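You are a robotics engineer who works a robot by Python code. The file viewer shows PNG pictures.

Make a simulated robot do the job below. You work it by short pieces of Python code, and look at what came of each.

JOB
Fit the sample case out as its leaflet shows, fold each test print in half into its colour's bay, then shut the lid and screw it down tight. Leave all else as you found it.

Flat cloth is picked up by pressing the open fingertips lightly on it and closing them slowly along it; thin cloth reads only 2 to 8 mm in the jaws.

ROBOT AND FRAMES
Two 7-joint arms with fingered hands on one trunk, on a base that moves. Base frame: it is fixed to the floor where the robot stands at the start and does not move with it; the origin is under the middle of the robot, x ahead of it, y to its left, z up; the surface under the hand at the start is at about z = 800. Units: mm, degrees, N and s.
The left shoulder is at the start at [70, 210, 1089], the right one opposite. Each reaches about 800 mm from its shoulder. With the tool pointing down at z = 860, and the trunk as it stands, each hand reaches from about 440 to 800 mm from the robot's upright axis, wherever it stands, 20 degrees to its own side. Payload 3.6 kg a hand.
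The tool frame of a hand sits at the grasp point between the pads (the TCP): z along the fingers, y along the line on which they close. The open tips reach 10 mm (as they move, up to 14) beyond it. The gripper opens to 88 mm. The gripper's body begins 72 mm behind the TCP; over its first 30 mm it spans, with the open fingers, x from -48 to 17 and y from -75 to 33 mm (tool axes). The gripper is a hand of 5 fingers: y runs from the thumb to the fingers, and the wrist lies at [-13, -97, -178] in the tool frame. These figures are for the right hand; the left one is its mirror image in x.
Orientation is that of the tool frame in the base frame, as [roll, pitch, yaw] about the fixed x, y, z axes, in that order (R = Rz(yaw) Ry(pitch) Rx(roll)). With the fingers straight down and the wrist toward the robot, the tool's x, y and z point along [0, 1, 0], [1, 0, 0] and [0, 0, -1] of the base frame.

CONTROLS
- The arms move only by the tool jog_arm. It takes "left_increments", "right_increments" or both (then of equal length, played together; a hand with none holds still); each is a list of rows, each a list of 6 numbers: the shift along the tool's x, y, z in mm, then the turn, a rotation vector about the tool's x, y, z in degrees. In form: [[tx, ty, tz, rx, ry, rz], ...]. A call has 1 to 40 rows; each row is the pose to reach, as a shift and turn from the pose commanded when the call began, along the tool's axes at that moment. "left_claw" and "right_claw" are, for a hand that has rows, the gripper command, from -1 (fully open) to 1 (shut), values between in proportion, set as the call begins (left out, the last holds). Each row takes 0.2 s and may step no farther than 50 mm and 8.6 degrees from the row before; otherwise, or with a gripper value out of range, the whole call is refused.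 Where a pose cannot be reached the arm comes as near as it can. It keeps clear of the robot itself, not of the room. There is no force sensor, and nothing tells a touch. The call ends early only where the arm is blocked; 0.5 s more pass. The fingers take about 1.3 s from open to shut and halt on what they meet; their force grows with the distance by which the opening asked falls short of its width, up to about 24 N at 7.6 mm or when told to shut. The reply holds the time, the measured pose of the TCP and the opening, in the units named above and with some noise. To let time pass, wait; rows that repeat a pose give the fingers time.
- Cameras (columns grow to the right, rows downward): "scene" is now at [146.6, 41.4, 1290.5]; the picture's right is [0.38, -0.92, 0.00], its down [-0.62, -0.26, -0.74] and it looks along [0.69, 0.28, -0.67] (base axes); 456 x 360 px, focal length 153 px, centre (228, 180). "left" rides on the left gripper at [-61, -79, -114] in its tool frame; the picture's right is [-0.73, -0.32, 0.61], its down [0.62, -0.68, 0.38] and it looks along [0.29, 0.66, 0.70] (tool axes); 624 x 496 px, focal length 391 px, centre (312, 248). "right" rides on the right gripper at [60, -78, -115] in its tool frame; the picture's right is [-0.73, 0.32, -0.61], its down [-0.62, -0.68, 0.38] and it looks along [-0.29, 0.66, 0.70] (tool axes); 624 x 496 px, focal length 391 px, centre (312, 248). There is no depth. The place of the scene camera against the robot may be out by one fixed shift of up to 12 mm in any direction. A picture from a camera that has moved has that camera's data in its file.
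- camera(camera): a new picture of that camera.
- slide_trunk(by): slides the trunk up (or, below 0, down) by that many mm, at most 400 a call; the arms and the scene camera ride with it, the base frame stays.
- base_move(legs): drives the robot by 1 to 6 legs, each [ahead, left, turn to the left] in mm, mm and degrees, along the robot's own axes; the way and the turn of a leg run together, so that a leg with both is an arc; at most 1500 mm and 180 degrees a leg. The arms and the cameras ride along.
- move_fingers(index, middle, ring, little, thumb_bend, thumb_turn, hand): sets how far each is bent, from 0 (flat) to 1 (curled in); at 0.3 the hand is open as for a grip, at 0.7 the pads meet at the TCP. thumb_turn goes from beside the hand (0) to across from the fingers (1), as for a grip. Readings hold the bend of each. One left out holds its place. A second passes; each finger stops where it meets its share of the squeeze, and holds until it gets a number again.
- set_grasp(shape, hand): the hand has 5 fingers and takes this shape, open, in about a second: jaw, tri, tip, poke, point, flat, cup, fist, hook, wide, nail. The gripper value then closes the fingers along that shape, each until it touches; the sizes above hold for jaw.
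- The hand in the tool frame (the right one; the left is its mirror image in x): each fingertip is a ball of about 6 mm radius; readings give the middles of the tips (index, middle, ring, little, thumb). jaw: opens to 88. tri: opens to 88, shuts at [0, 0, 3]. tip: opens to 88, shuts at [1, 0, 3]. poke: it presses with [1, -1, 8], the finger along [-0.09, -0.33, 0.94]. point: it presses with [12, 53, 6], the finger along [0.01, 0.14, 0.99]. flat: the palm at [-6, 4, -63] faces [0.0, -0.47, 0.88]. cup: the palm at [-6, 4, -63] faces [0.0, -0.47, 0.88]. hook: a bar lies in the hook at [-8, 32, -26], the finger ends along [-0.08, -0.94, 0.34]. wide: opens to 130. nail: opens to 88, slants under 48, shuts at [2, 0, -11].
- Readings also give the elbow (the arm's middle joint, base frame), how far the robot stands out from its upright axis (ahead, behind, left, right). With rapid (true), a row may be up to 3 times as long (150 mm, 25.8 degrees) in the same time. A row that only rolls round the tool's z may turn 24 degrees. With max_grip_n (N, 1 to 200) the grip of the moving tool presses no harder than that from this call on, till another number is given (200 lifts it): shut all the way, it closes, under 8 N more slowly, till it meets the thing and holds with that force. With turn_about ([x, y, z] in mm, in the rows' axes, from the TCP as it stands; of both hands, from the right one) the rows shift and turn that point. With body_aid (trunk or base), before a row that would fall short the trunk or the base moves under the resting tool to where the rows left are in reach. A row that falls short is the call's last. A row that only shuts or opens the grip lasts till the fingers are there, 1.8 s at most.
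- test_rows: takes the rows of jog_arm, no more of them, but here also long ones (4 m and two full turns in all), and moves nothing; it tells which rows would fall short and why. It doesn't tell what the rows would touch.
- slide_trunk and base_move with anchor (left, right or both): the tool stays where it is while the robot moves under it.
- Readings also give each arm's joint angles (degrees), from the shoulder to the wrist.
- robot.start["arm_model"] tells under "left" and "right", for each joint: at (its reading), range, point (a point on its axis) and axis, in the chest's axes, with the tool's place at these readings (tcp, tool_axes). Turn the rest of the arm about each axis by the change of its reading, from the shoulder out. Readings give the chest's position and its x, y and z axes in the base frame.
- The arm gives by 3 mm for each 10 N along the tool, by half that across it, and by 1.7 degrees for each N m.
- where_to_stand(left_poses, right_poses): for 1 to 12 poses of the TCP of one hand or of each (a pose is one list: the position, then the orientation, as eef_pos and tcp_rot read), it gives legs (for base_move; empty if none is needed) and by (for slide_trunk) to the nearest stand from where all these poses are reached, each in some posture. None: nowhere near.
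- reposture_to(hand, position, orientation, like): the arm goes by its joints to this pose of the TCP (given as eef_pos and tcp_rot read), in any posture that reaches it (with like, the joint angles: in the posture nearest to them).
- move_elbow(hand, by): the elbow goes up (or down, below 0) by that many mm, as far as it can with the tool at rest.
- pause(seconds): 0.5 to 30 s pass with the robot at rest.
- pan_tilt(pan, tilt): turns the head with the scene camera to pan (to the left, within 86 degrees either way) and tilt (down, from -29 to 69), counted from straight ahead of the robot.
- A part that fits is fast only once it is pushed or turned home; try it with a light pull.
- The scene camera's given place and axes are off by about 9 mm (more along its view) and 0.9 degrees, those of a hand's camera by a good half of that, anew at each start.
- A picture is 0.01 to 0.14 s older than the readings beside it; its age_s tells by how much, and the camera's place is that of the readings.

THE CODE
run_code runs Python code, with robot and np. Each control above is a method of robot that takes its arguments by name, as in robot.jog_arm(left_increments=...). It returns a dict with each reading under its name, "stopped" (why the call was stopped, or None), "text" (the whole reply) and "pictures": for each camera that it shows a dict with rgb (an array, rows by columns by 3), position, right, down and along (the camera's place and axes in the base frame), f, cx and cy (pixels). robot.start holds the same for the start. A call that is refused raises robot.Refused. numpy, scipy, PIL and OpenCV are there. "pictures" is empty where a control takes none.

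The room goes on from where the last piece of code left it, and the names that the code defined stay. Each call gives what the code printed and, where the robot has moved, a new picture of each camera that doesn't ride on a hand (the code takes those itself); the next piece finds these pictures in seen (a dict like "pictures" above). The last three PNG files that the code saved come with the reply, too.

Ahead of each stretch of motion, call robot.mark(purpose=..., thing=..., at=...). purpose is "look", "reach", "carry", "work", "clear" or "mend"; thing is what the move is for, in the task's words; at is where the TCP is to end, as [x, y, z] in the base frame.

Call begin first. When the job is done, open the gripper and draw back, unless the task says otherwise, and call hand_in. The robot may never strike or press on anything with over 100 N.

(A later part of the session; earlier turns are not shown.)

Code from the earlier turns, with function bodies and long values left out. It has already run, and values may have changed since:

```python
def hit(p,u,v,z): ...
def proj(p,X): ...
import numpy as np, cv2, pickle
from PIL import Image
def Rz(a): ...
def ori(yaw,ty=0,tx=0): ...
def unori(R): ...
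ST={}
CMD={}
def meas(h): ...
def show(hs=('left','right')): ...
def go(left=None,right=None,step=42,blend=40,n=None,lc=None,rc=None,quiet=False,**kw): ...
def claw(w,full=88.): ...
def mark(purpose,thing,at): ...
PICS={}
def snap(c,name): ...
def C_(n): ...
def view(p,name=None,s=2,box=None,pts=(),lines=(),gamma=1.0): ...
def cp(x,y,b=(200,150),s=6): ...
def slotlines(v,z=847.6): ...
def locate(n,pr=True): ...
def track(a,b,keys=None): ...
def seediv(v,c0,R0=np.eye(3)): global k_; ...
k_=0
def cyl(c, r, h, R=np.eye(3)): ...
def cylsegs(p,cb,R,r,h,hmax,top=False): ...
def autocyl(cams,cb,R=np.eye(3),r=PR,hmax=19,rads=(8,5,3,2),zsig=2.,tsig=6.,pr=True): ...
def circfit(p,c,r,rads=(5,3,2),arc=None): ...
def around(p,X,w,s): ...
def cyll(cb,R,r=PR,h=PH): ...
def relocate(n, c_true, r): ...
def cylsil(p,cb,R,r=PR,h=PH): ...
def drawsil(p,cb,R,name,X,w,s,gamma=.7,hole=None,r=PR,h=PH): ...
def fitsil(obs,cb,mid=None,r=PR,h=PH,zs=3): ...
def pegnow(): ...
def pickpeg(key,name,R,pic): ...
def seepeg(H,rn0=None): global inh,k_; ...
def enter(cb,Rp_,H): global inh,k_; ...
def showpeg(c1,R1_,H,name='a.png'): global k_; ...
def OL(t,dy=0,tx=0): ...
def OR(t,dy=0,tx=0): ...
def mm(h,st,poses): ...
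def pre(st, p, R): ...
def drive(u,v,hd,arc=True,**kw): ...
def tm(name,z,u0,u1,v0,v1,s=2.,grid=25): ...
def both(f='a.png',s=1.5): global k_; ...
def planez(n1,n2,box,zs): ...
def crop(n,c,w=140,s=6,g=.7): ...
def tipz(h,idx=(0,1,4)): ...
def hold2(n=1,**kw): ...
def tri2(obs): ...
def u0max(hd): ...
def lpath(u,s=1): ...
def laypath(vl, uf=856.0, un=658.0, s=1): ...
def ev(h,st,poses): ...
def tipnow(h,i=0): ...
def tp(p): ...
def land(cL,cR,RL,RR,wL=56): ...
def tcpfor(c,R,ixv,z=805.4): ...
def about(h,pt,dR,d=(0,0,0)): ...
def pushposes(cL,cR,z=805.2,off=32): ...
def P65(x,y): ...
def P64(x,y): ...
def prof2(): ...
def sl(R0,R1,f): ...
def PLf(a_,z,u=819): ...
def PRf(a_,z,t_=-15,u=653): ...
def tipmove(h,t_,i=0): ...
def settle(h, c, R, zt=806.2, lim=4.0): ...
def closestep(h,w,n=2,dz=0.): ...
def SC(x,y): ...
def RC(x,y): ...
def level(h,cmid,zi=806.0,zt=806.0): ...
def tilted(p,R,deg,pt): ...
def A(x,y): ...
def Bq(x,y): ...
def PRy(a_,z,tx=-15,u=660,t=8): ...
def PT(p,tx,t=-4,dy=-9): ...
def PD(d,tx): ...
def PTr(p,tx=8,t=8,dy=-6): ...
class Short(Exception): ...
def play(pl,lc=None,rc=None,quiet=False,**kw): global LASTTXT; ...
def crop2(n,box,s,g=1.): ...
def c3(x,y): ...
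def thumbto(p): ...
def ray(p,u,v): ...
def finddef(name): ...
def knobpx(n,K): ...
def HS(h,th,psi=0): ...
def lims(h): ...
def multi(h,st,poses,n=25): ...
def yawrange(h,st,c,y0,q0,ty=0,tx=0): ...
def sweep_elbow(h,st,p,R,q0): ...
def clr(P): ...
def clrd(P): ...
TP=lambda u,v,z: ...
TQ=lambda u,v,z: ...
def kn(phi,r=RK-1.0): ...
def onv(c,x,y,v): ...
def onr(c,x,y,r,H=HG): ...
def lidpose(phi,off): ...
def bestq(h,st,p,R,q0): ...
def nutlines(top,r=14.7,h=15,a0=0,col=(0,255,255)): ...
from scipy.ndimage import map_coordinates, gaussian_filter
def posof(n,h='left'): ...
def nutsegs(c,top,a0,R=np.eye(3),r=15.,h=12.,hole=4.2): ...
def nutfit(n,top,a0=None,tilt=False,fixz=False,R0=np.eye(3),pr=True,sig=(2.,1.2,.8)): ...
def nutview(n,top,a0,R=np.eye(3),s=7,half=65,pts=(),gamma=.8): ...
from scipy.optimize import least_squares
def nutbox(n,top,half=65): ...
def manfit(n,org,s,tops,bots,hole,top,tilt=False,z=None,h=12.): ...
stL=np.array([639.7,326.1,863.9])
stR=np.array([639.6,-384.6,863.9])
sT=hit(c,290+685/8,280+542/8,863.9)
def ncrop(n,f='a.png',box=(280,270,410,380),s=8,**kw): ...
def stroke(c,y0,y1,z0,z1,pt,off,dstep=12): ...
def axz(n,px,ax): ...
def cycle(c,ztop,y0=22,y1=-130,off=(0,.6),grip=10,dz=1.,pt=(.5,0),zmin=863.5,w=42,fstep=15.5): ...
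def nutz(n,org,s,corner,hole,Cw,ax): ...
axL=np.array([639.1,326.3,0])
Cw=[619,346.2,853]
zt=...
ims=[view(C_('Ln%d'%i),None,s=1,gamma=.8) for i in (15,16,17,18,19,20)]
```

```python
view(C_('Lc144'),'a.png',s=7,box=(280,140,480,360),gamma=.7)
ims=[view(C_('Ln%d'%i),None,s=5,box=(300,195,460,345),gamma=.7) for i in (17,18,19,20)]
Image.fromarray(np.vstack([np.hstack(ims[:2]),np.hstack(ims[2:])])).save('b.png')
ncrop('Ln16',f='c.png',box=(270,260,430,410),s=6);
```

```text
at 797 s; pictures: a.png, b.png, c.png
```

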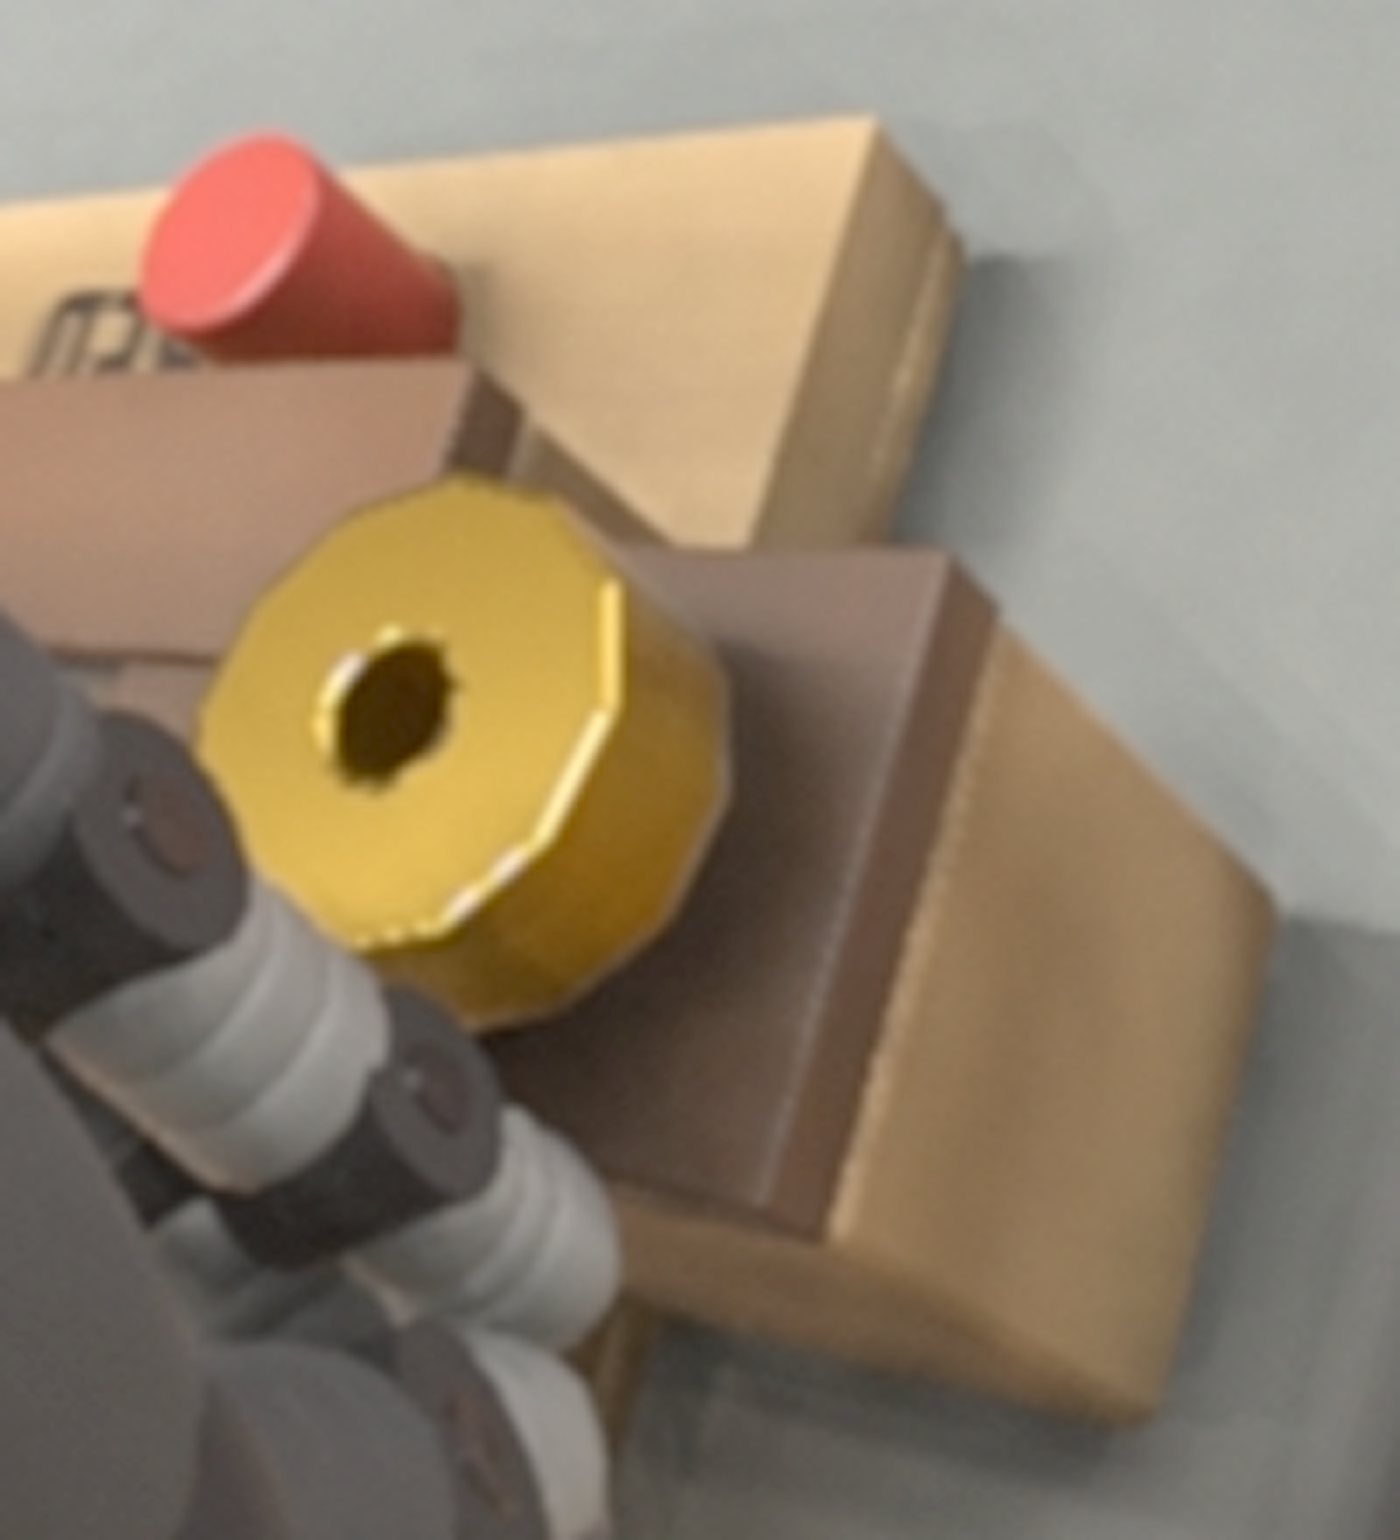

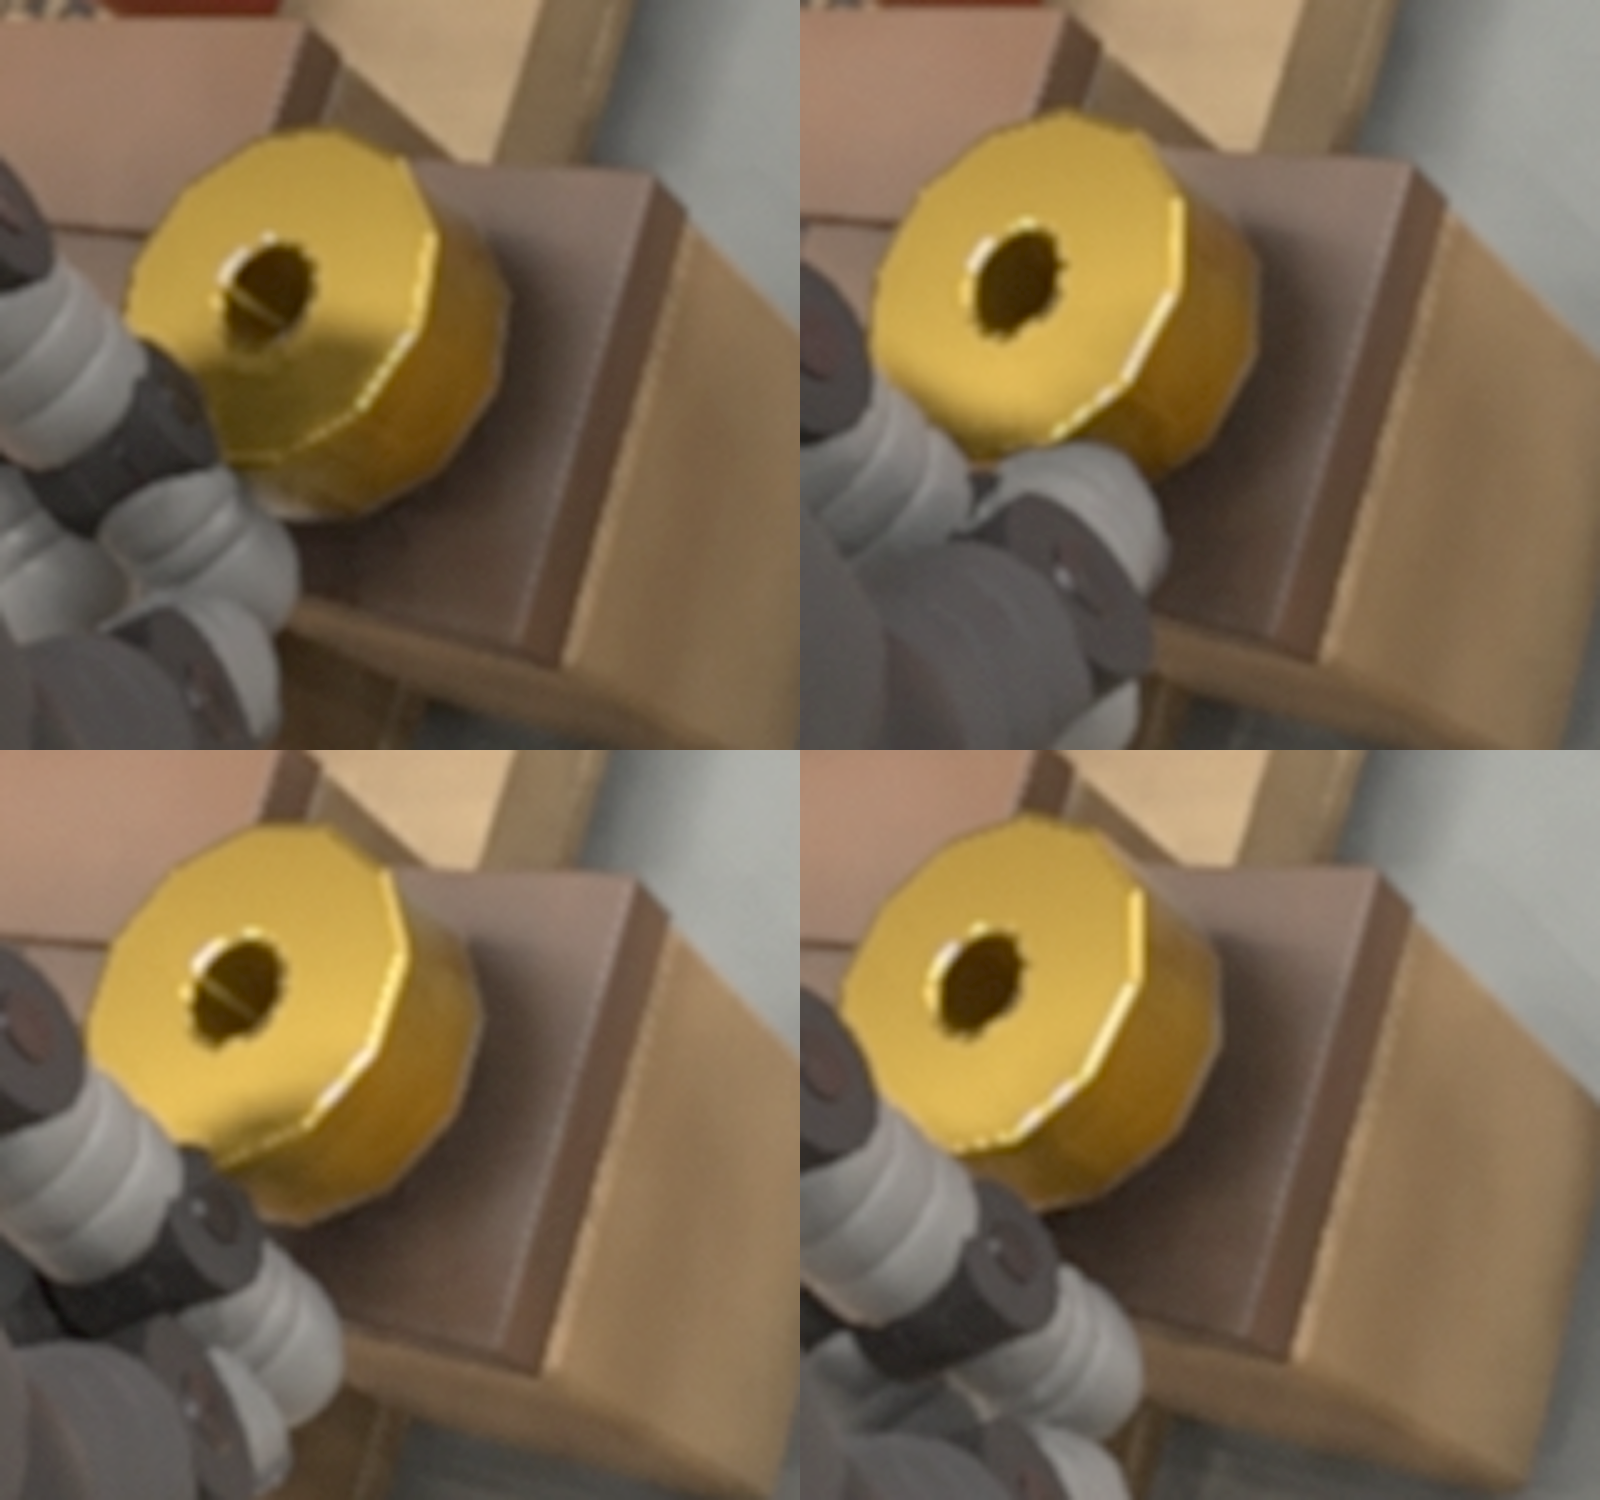

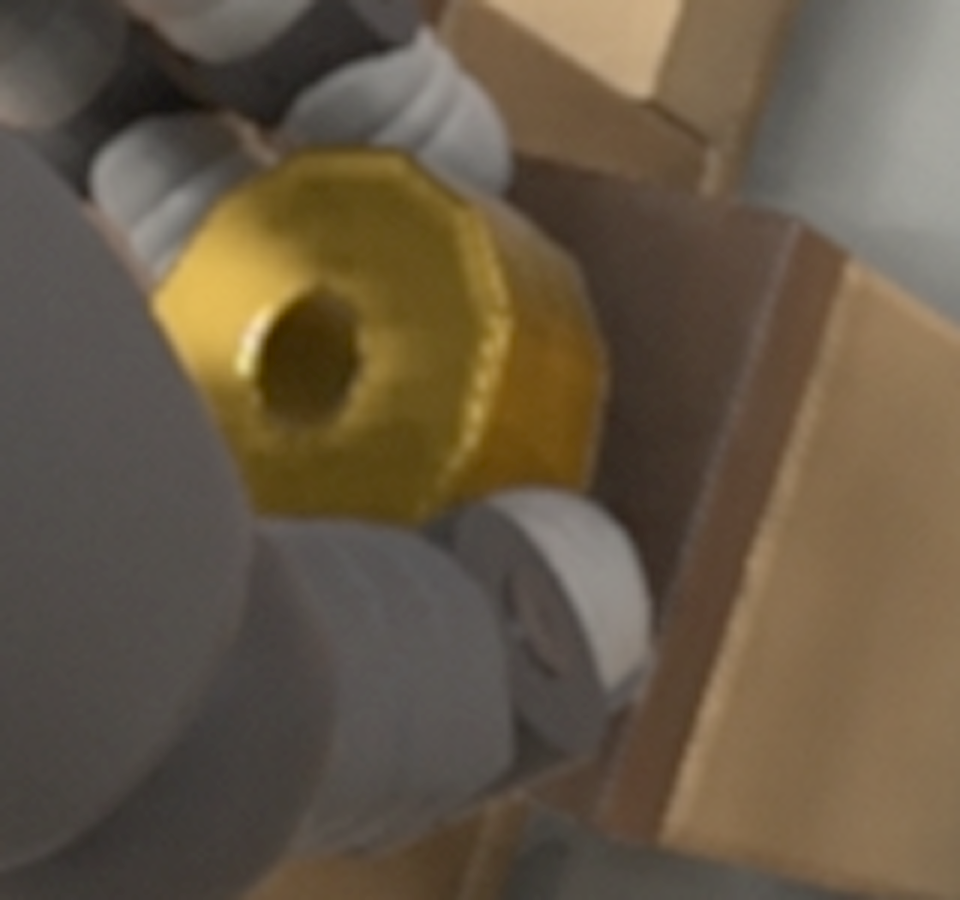

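```python
def earfit(n,org,s,obs,hole,yaw=None,ax0=(639.1,326.2),pr=True):
    # obs: list of (offset from the stud axis [du,dv,z], pixel)
    c=C_(n); px=lambda p:np.array(p,float)/s+org
    def res(x):
        R=Rz(x[3]); o=[]
        for d,p in obs: o+=list(proj(c,np.r_[x[:2],x[2]]+R@np.array(d,float))-px(p))
        o+=list(proj(c,[x[0],x[1],x[2]+x[4]])-px(hole))
        return np.r_[o,x[2]*.3,0 if yaw is None else (x[3]-yaw)*2]
    r=least_squares(res,[ax0[0],ax0[1],0,0,872]); x=r.x
    if pr: print(n,'axis',np.round(x[:2],1),'dz %.1f yaw %.1f top %.2f rms %.2f'%(x[2],x[3],x[4],np.sqrt(np.mean(r.fun**2))))
    return x
NC,FC=(-20,20,853),(20,20,853)
xx=earfit('Lc144',(280,140),7,[(NC,(952,555)),(FC,(765,1203)),((-20,20,800),(1278,910)),((20,20,800),(1148,1420))],(388,708))
earfit('Ln16',(270,260),6,[(NC,(797,218)),(FC,(595,822))],(303,355),yaw=0)
for n,a,b,h in (('Ln17',(652,176),(522,640),(266,291)),('Ln18',(613,165),(478,632),(215,280)),('Ln19',(637,130),(500,592),(234,238)),('Ln20',(582,122),(447,584),(178,230))):
    earfit(n,(300,195),5,[(NC,a),(FC,b)],h,yaw=2.2)
c=C_('Sc144')
for nm,px in dict(red=(445,595),yellow=(770,655),green=(1120,712),blue=(1505,783)).items(): print(nm,hit(c,190+px[0]/8,140+px[1]/8,843))
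c=C_('Rc144'); print('green',hit(c,(1094-936)/1.5,668/1.5,843))
```

```text
Lc144 axis [610.3 321.2] dz -0.6 yaw 1.9 top 874.06 rms 1.27
Ln16 axis [640.6 323.5] dz 0.5 yaw -0.2 top 871.23 rms 0.25
Ln17 axis [614.9 322.3] dz -1.1 yaw 2.3 top 871.58 rms 0.17
Ln18 axis [613.1 324.1] dz -1.6 yaw 2.3 top 872.26 rms 0.30
Ln19 axis [613.2 323.3] dz -2.3 yaw 2.2 top 872.91 rms 0.39
Ln20 axis [610.  321.1] dz -0.3 yaw 2.1 top 873.52 rms 0.19
red [558.41 254.29 843.  ]
yellow [562.85  93.46 843.  ]
green [571.41 -66.24 843.  ]
blue [ 575.7  -226.72  843.  ]
green [572.33 -70.54 843.  ]
at 797 s; pictures: none, as the robot has not moved
```

```python
g=np.array([639.1,326.2,873.])
D_={'Ln11':((250,250),6,[(520,187),(612,222),(672,312),(676,435),(610,555),(420,210),(345,290),(297,405)],[(712,272),(768,368),(775,478)],(468,410)),
'Ln12':((270,260),5,[(327,123),(402,152),(450,225),(452,325),(403,425),(243,143),(178,207),(143,298)],[(490,195),(530,270),(537,360)],(283,309)),
'Ln13':((270,260),5,[(292,117),(365,140),(412,205),(420,300),(377,400),(210,140),(150,200)],[(445,180),(495,245),(505,335)],(250,298)),
'Ln14':((270,260),5,[(255,112),(335,115),(398,175),(422,268),(393,365),(180,165)],[(487,225),(507,308)],(252,293)),
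'Ln15':((270,260),5,[(285,100),(365,103),(425,155),(448,248),(425,350),(210,150)],[(512,205),(532,290)],(274,279)),
'Ln16':((270,260),6,[(310,150),(410,152),(485,210),(513,318),(483,440),(220,195)],[(578,262),(610,365)],(303,355))}
for n,(o,s,t_,b_,h_) in D_.items():
    manfit(n,o,s,t_,b_,[h_],g); print('    ',PICS[n]['st']['left_fingertips'][0],PICS[n]['st']['left_fingertips'][1],PICS[n]['st']['left_fingertips'][4], unori(posof(n)[1]))
Image.fromarray(np.hstack([view(C_(n),None,s=10,box=(b[0],b[1],b[0]+40,b[1]+40),gamma=.5) for n,b in (('Ln12',(307,302)),('Ln13',(300,300)),('Ln14',(300,299)),('Ln15',(305,296)),('Ln16',(300,299)))])).save('a.png')
```

```text
Ln11 top [639.5 326.3 874.6] a 9.7 tilt [-0.  0.] tool [-1.1 -1.5 -3.9] rms 0.62
     [-7.6, 16.0, 4.3] [7.3, 16.1, 2.7] [-0.2, -18.2, 1.4] [-129.9    0.2   -0.1]
Ln12 top [639.6 326.2 873.6] a 10.0 tilt [ 0. -0.] tool [-0.3 -2.1 -3.2] rms 0.58
     [-7.0, 15.1, 4.3] [7.2, 15.5, 3.7] [0.2, -19.0, 2.6] [-129.9    0.3   -0.2]
Ln13 top [638.4 323.1 870.2] a 13.0 tilt [-0.  0.] tool [ 2.   1.3 -0.8] rms 0.63
     [-7.9, 16.2, 3.5] [8.3, 16.9, 3.0] [-2.1, -17.4, 2.1] [-129.7    0.2   -0.3]
Ln14 top [640.6 326.6 873.9] a 23.6 tilt [ 0. -0.] tool [ 2.3  0.1 -6.1] rms 0.74
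     [-6.9, 17.0, 3.5] [8.1, 17.9, 2.9] [-1.0, -17.7, 1.9] [-130.     0.1   -0.3]
Ln15 top [638.8 325.1 871.9] a 23.7 tilt [ 0. -0.] tool [ 0.1  2.1 -3.3] rms 0.55
     [-6.9, 18.5, 2.8] [7.0, 17.6, 2.9] [-1.2, -17.3, 2.0] [-130.1    0.4    0. ]
Ln16 top [640.6 324.7 872.1] a 25.1 tilt [-0. -0.] tool [ 4.   1.  -4.6] rms 0.65
     [-8.7, 16.1, 4.3] [8.0, 17.8, 1.7] [-2.6, -16.0, 1.7] [-129.5    0.1   -0.3]
at 797 s; pictures: a.png
```

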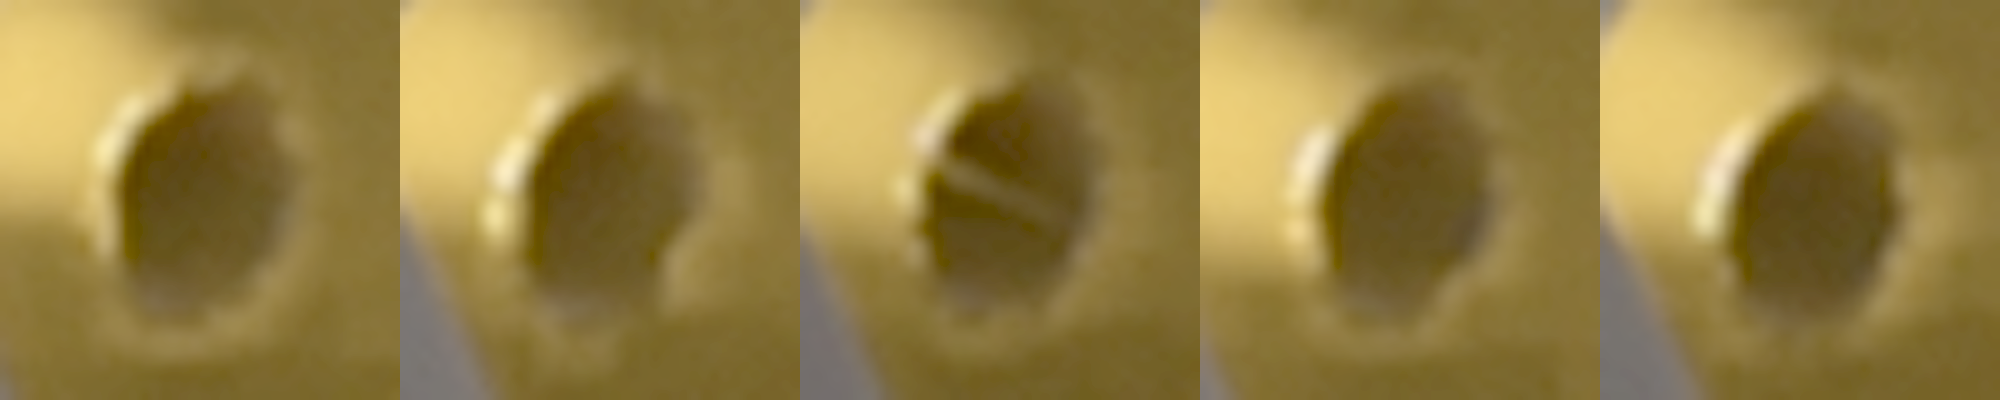

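```python
ax=np.array([610.3,321.2,0]); ztop=873.8
mark('mend','brass nut',[ax[0],ax[1],871])
p,R=CMD['left']
way=[(p+[2,1,22],R),(np.array([625,324,893.]),ori(-60)),(np.array([ax[0],ax[1],890.]),ori(10))]
go(left=way,step=30,blend=10,quiet=True)
go(left=[(np.array([ax[0],ax[1],ztop-2.5]),ori(14))],step=10,lc=claw(48))
snap('left','Ln21'); ncrop('Ln21',box=(260,250,430,400),s=6,pts=[[ax[0],ax[1],ztop],meas('left')[0]+[0,0,2.5]]);
```

```text
left [614.1 320.6 868.3] [14.   0.1  0. ] w 50.4 dcmd [ 3.8 -0.6 -3. ] [ 0.1  0.  -0. ] q [83, 52, -110, 114, 36, -76, 108] elb [ 444.  572. 1163.]
t 804.2 stand [  62.5  227.   -16.4 1198.7] stopped None
at 804 s; pictures: scene, a.png
```

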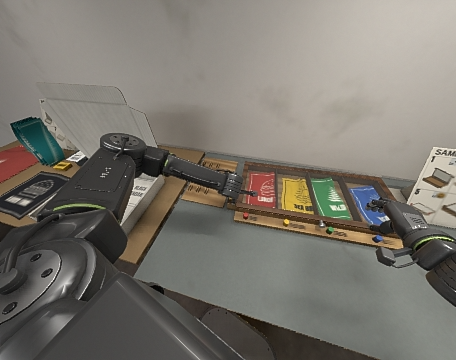

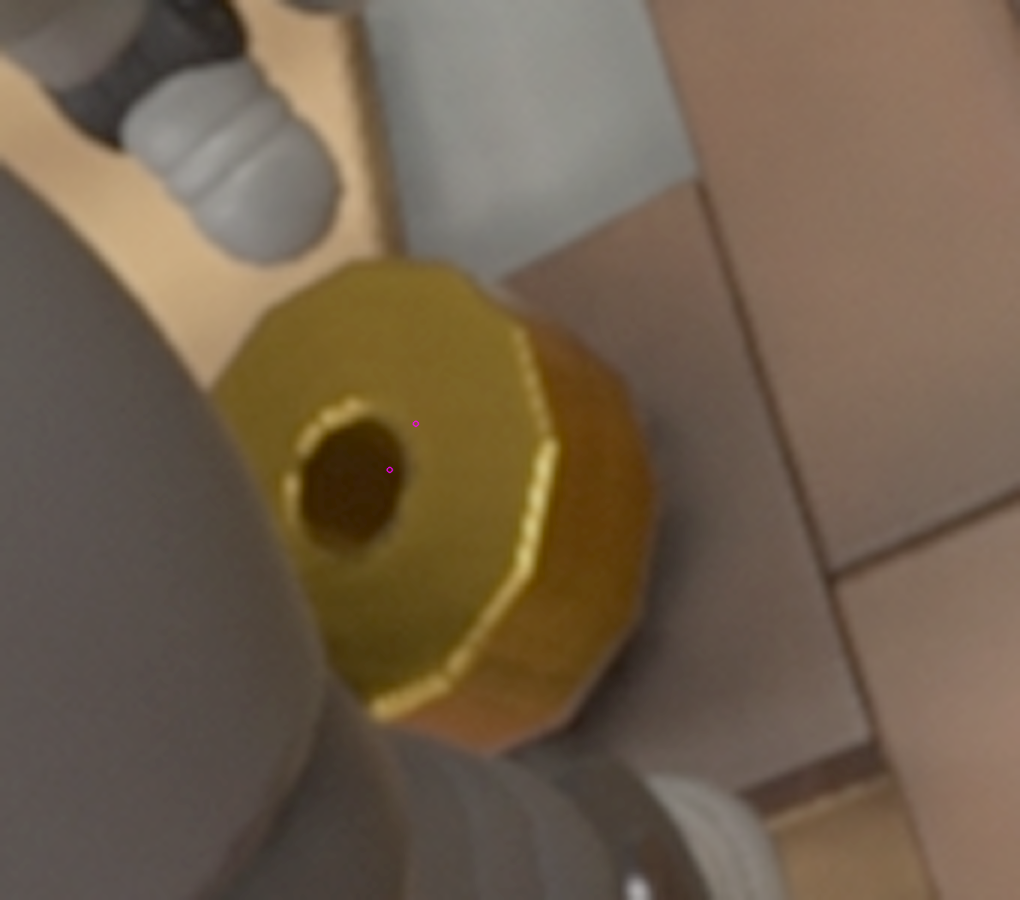

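```python
import scipy.ndimage as ndi
def goldmask(im):
    f=im.astype(float); r,g,b=f[...,0],f[...,1],f[...,2]
    return np.clip(((g-b)/(r+g+b+20)-.12)/.06,0,1)
def nutauto(n,guess,pr=True,zsig=1.5):
    c=C_(n); im=c['rgb']; G=gaussian_filter(goldmask(im),.6); lum=gaussian_filter(im.astype(float)[...,:2].mean(2),.8)
    x,y=proj(c,guess); yy,xx_=np.mgrid[:496,:624]
    # hole: dark disc inside a gold ring
    k=lambda s:gaussian_filter(np.log(lum+5),s)
    sc=(k(11)-k(4))*(gaussian_filter((G>.5)*1.,9)>.55)*(np.hypot(xx_-x,yy-y)<45)
    j,i=np.unravel_index(np.argmax(sc),sc.shape)
    if sc[j,i]<=.03: print(n,'no nut found'); return None
    rr=np.hypot(xx_-i,yy-j); th=(lum[j,i]+np.median(lum[(rr>17)&(rr<22)]))/2
    lab,_=ndi.label((lum<th)&(rr<17)); m=lab==lab[j,i]; hp=np.array([xx_[m].mean()+.5-.7,yy[m].mean()+.5-.7])
    top=hit(c,*hp,guess[2])
    grey=gaussian_filter(((im.max(2).astype(float)-im.min(2))/(im.max(2)+5.)<.16)*1.,1)
    def sil(t,a):
        aa=np.radians(a+np.arange(13)*30); U=np.c_[np.cos(aa),np.sin(aa),0*aa]; A=[];Bq=[]
        for q in range(12):
            vis=((U[q]+U[q+1])@(c['position']-t-U[q]*15))>0; dz=np.array([0,0,-12. if vis else 0])
            A.append(t+U[q]*15+dz); Bq.append(t+U[q+1]*15+dz)
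        pa,pb=proj(c,np.array(A)),proj(c,np.array(Bq)); d=pb-pa; nn=np.c_[-d[:,1],d[:,0]]/np.linalg.norm(d,axis=1)[:,None]
        cen=proj(c,t-[0,0,6]); nn*=np.sign(((pa-cen)*nn).sum(1))[:,None]
        f=np.linspace(.1,.9,7)[:,None,None]; return (pa+f*d).reshape(-1,2),np.tile(nn,(7,1))
    best=None
    for a in (0,7.5,15,22.5):
        X=np.r_[top,a]
        for rad in (5,3,2):
            P,N=sil(X[:3],X[3]); ss=np.arange(-rad-1.5,rad+1.51,.25)
            Q=P[:,None]+ss[None,:,None]*N[:,None]-.5; v=map_coordinates(G,[Q[...,1],Q[...,0]],order=1)
            good=(v[:,:3].mean(1)>.8)&(v[:,-3:].mean(1)<.3)
            lo=v[:,-3:].mean(1,keepdims=True); hi=v[:,:3].mean(1,keepdims=True); s_=ss[0]+np.clip((v-lo)/np.maximum(hi-lo,.1),0,1).sum(1)*.25-.125
            E=P+s_[:,None]*N
            def res(X):
                P2,N2=sil(X[:3],X[3]); return np.r_[((E-P2)*N2).sum(1)[good],(proj(c,X[:3])-hp)*2,(X[2]-guess[2])/zsig]
            r=least_squares(res,X,loss='cauchy',f_scale=.6); X=r.x
        q=np.sum(np.abs(r.fun[:good.sum()])<.5)
        if best is None or q>best[0]: best=(q,X,good.sum())
    q,X,ng=best; pm,Rm=posof(n); tl=(X[:3]-pm)@Rm; yw=np.degrees(np.arctan2(Rm[1,1],Rm[0,1]))
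    if pr: print(n,'top',np.round(X[:3],1),'a %.1f rel %.1f'%(X[3]%30,(X[3]-yw)%30),'tool',np.round(tl,1),'inl',q,ng)
    return dict(top=X[:3],a=X[3]%30,rel=(X[3]-yw)%30,tool=tl,q=q,hp=hp)
for n,z in (('Ln7',875.5),('Ln8',875.5),('Ln9',874.3),('Ln11',873.6),('Ln12',872.8),('Ln13',872),('Ln14',871.7),('Ln15',871.5),('Ln16',871.2)): nutauto(n,np.array([639.1,326.2,z]))
f_=nutauto('Ln21',np.array([610.3,321.2,873.8]))
manfit('Ln21',(260,250),6,[(355,260),(450,268),(522,325),(558,440),(532,572),(450,685),(372,722),(265,315)],[(622,375),(660,495),(638,622),(572,718),(488,752)],[(345,478)],np.array([610.3,321.2,873.8]))
Image.fromarray(nutview('Ln21',f_['top'],f_['a'])).save('a.png')
Image.fromarray((goldmask(PICS['Ln21']['rgb'])[230:420,240:440]*255).astype(np.uint8)).resize((800,760)).save('b.png')
```

```text
Ln7 top [639.3 327.8 874.1] a 12.2 rel 22.2 tool [ 3.4  1.2 -0.2] inl 37 43
Ln8 top [638.9 327.  874.8] a 12.2 rel 22.3 tool [ 4.1 -0.3 -3.5] inl 36 41
Ln9 top [639.4 325.2 874. ] a 12.4 rel 22.3 tool [ 3.6  1.3 -6.4] inl 30 39
Ln11 top [639.4 324.6 872.9] a 7.7 rel 17.6 tool [-0.1 -0.2 -2.2] inl 41 49
Ln12 top [639.8 325.4 873.1] a 9.2 rel 19.1 tool [ 0.3 -1.5 -2.7] inl 42 49
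Ln13 top [639.1 324.1 871.8] a 12.6 rel 22.3 tool [ 1.9  0.1 -2.4] inl 35 41
Ln14 top [640.  324.6 871.7] a 22.7 rel 2.7 tool [ 3.2  2.  -4. ] inl 35 39
Ln15 top [638.8 324.3 871.8] a 22.9 rel 3.0 tool [ 0.6  2.7 -3.2] inl 38 42
Ln16 top [640.7 323.7 871.5] a 24.3 rel 3.8 tool [ 4.6  1.6 -4. ] inl 33 37
Ln21 top [610.7 324.5 873.5] a 18.4 rel 4.4 tool [ 4.6 -2.3 -5.2] inl 40 53
Ln21 top [610.7 324.3 873.1] a 19.8 tilt [-0. -0.] tool [ 4.4 -2.4 -4.8] rms 1.06
at 804 s; pictures: a.png, b.png
```

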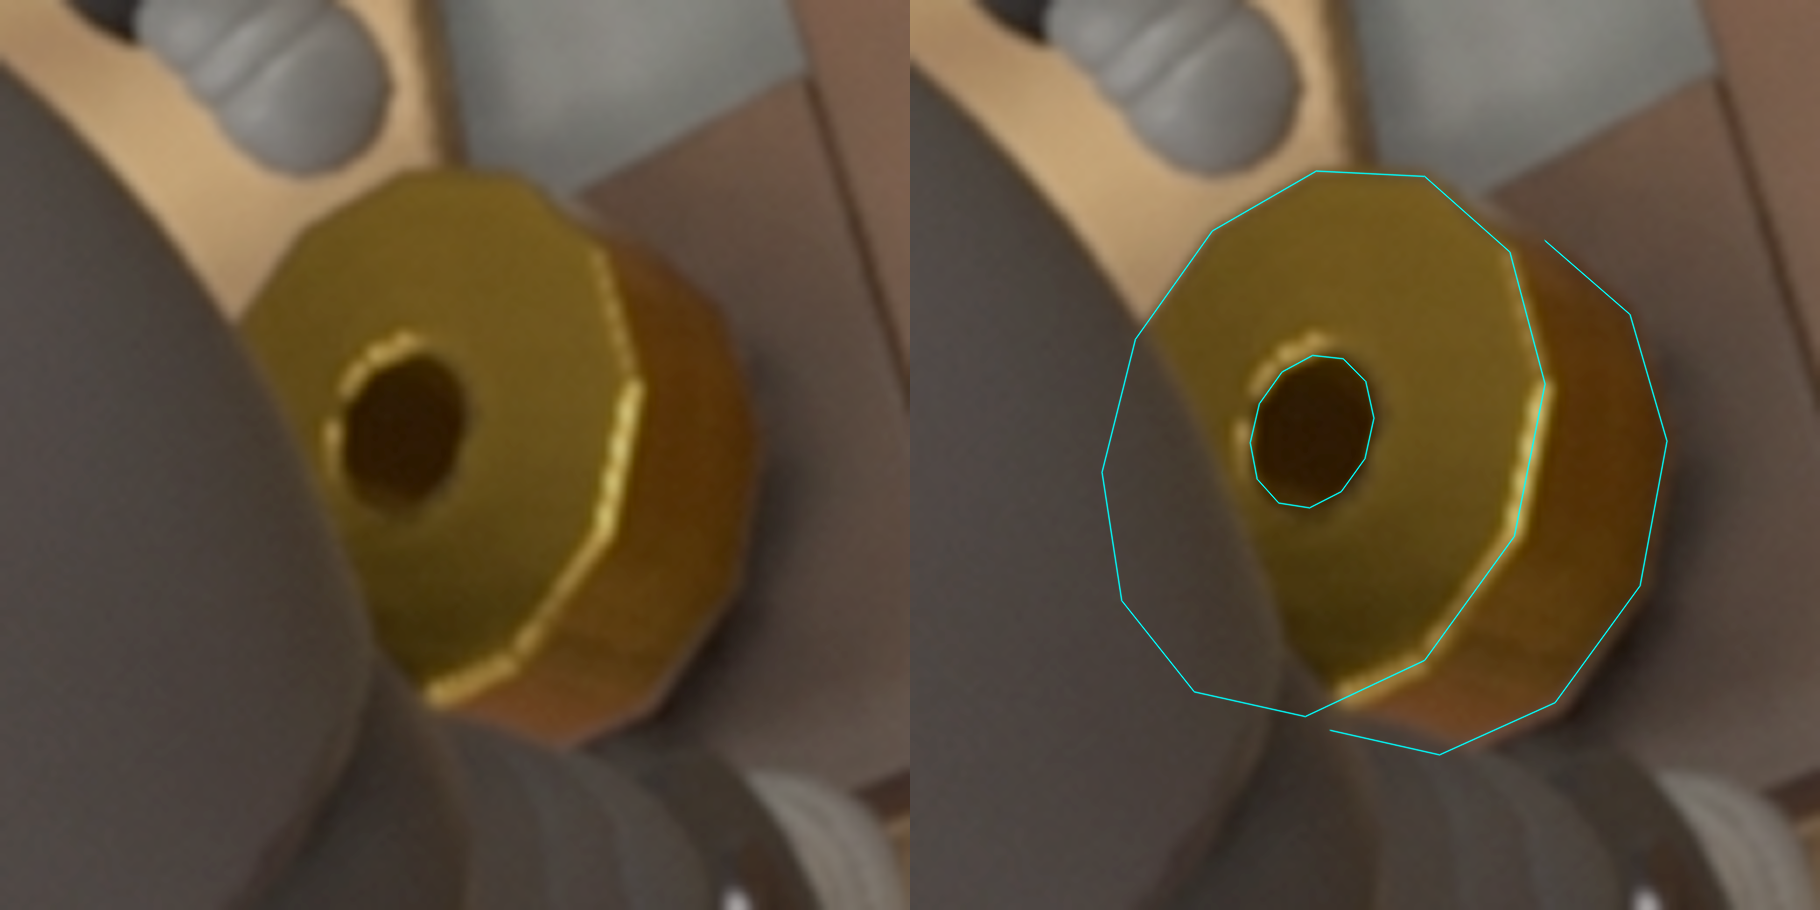

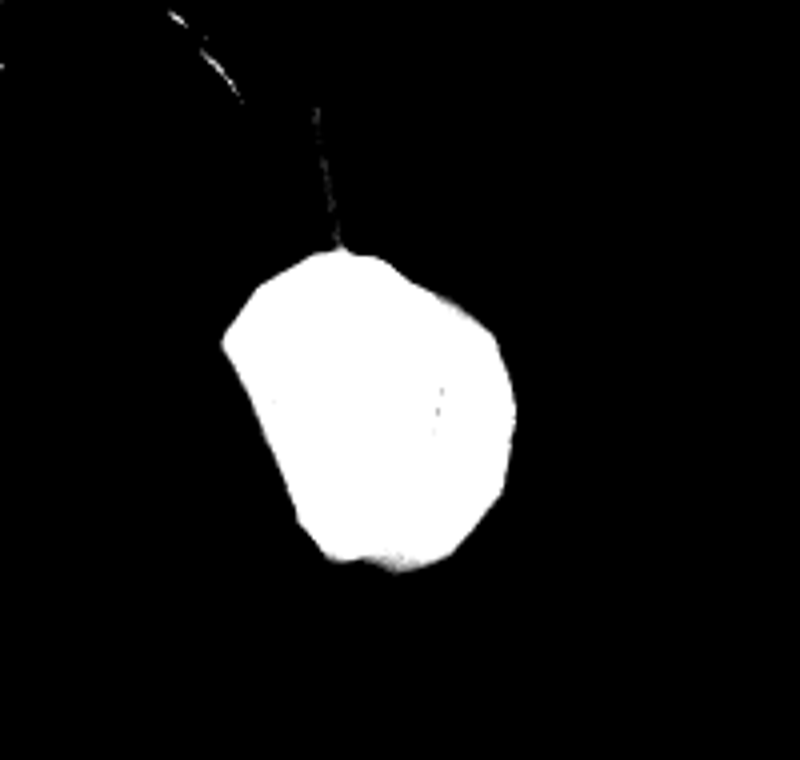

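```python
WANT=np.array([.8,0,-3.5])
def grip(f,force=10,n=3):
    p,R=CMD['left']; t_=(p+R@(f['tool']-WANT),R)
    play({'left':[t_]*n},lc=1,max_grip_n=force,quiet=True)
grip(f_)
snap('left','Ln22'); g_=nutauto('Ln22',f_['top']); print(ST['left_width'],[ST['left_fingertips'][i] for i in (0,1,4)])
if g_ is not None and ST['left_width']>18 and abs(g_['tool'][0])<4:
    p,R=CMD['left']; d=np.array([29.,3.0,0])
    mark('mend','sample case',p+d)
    play({'left':[(p+d*f,R) for f in (.08,.22,.4,.6,.78,.92,1)]})
    snap('left','Ln23'); h_=nutauto('Ln23',f_['top']+d); snap('scene','Sn23')
    c=C_('Sn23'); view(c,'b.png',s=8,box=(190,140,420,260),gamma=.8,pts=[stL,stR,[582,258.8,843],[582,98,843],[582,-62.6,843],[582,-224,843],[916,307,853],[916,-363,853]])
    ncrop('Ln23',box=(260,250,430,400),s=6);
```

```text
Ln22 top [610.9 324.7 870.9] a 18.0 rel 3.8 tool [0.2 2.8 2.2] inl 53 67
23.4 [[-6.9, 20.6, 4.6], [6.5, 18.2, 3.3], [0.0, -19.2, 2.8]]
left [633.9 327.1 872.5] [13.9  0.1  0.2] w 21.5 dcmd [-2.2 -0.2 -0.5] [ 0.   0.2 -0.1] q [83, 52, -109, 109, 38, -73, 103] elb [ 441.  567. 1167.]
t 807.4 stand [  57.6  227.1  -16.4 1199. ] stopped None
Ln23 top [629.2 327.  871.1] a 17.9 rel 4.0 tool [ 1.  -4.6  1.5] inl 48 55
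at 807 s; pictures: scene, b.png, a.png
```

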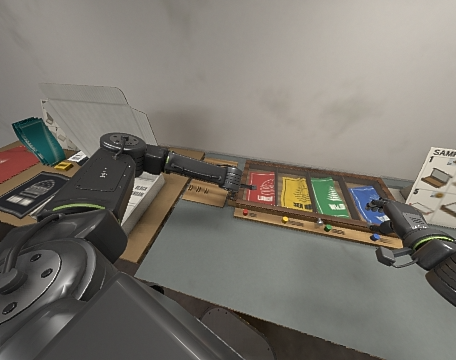

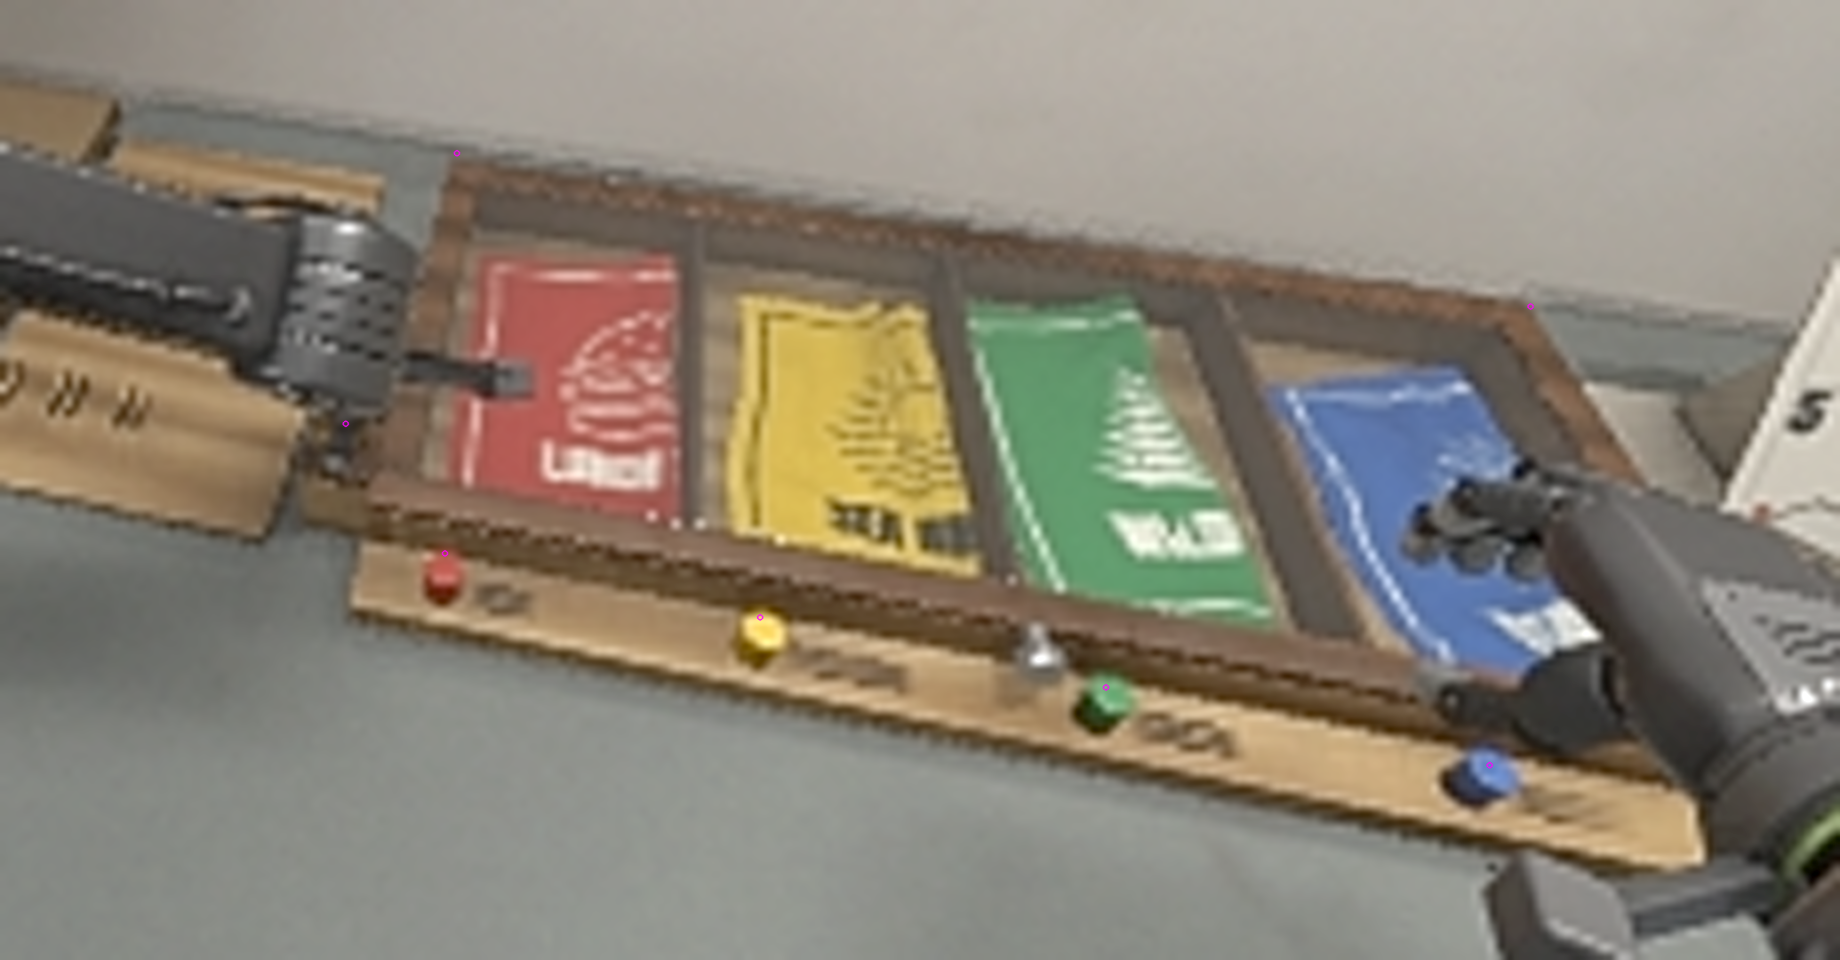

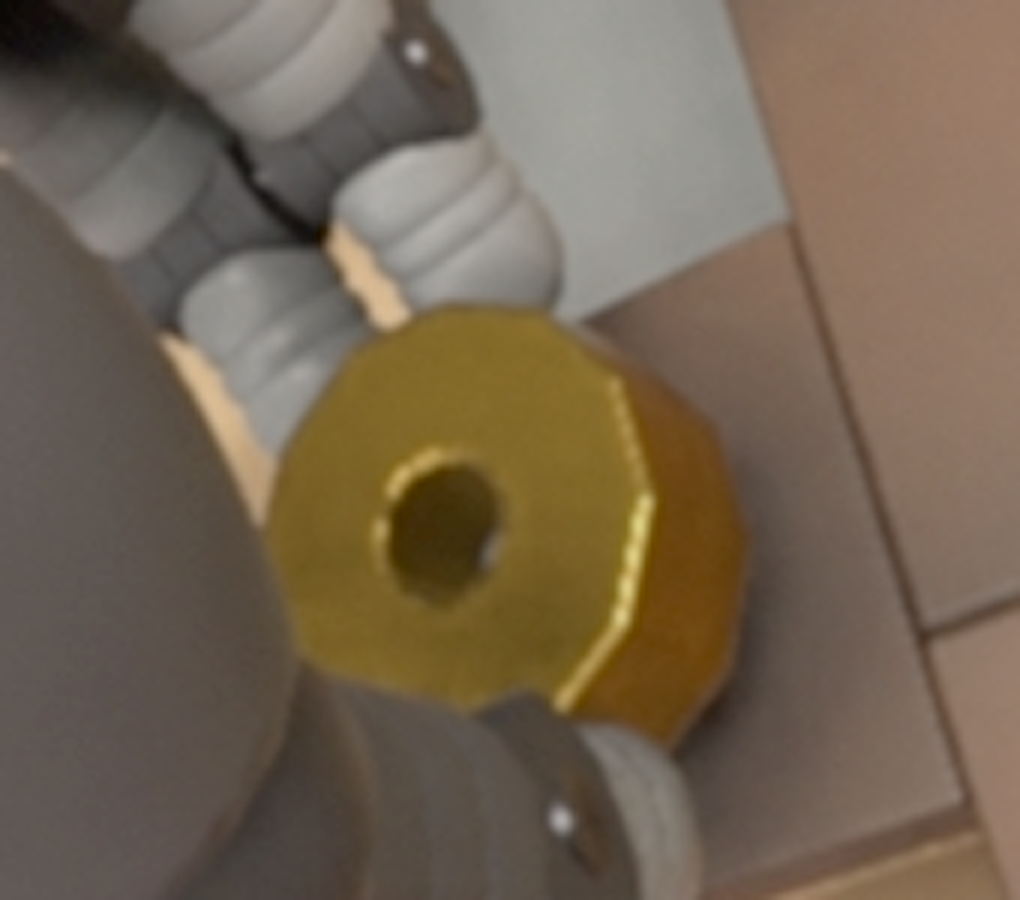

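```python
earfit('Ln23',(260,250),6,[((20,-20,853),(787,218)),((-20,-20,853),(962,803))],(440,527),yaw=.6)
p,R=CMD['left']; d=np.array([9.,0,0])
play({'left':[(p+d*f,R) for f in (.4,.8,1)]+[(p+d-[2,0,0],R),(p+d-[4,0,0],R)]},lc=None)
snap('left','Ln24'); h_=nutauto('Ln24',np.array([639,327,873.5])); print(ST['left_fingertips'])
ncrop('Ln24',box=(260,250,430,400),s=6);
```

```text
Ln23 axis [628.4 325.8] dz 0.6 yaw 0.5 top 872.67 rms 0.11
left [639.4 327.2 871.6] [14.   0.1 -0.1] w 20.8 dcmd [-1.8 -0.1 -1.4] [ 0.1 -0.1 -0. ] q [84, 51, -110, 107, 39, -72, 103] elb [ 448.  566. 1169.]
t 808.9 stand [  57.4  228.9  -16.4 1201.3] stopped None
Ln24 top [635.  328.5 871.9] a 20.0 rel 6.0 tool [ 2.3 -3.9 -0.3] inl 50 55
[[-6.5, 12.0, 1.2], [7.6, 11.8, 1.8], [21.6, -3.6, -55.5], [31.2, -4.7, -58.7], [3.1, -23.0, 2.9]]
at 809 s; pictures: scene, a.png
```

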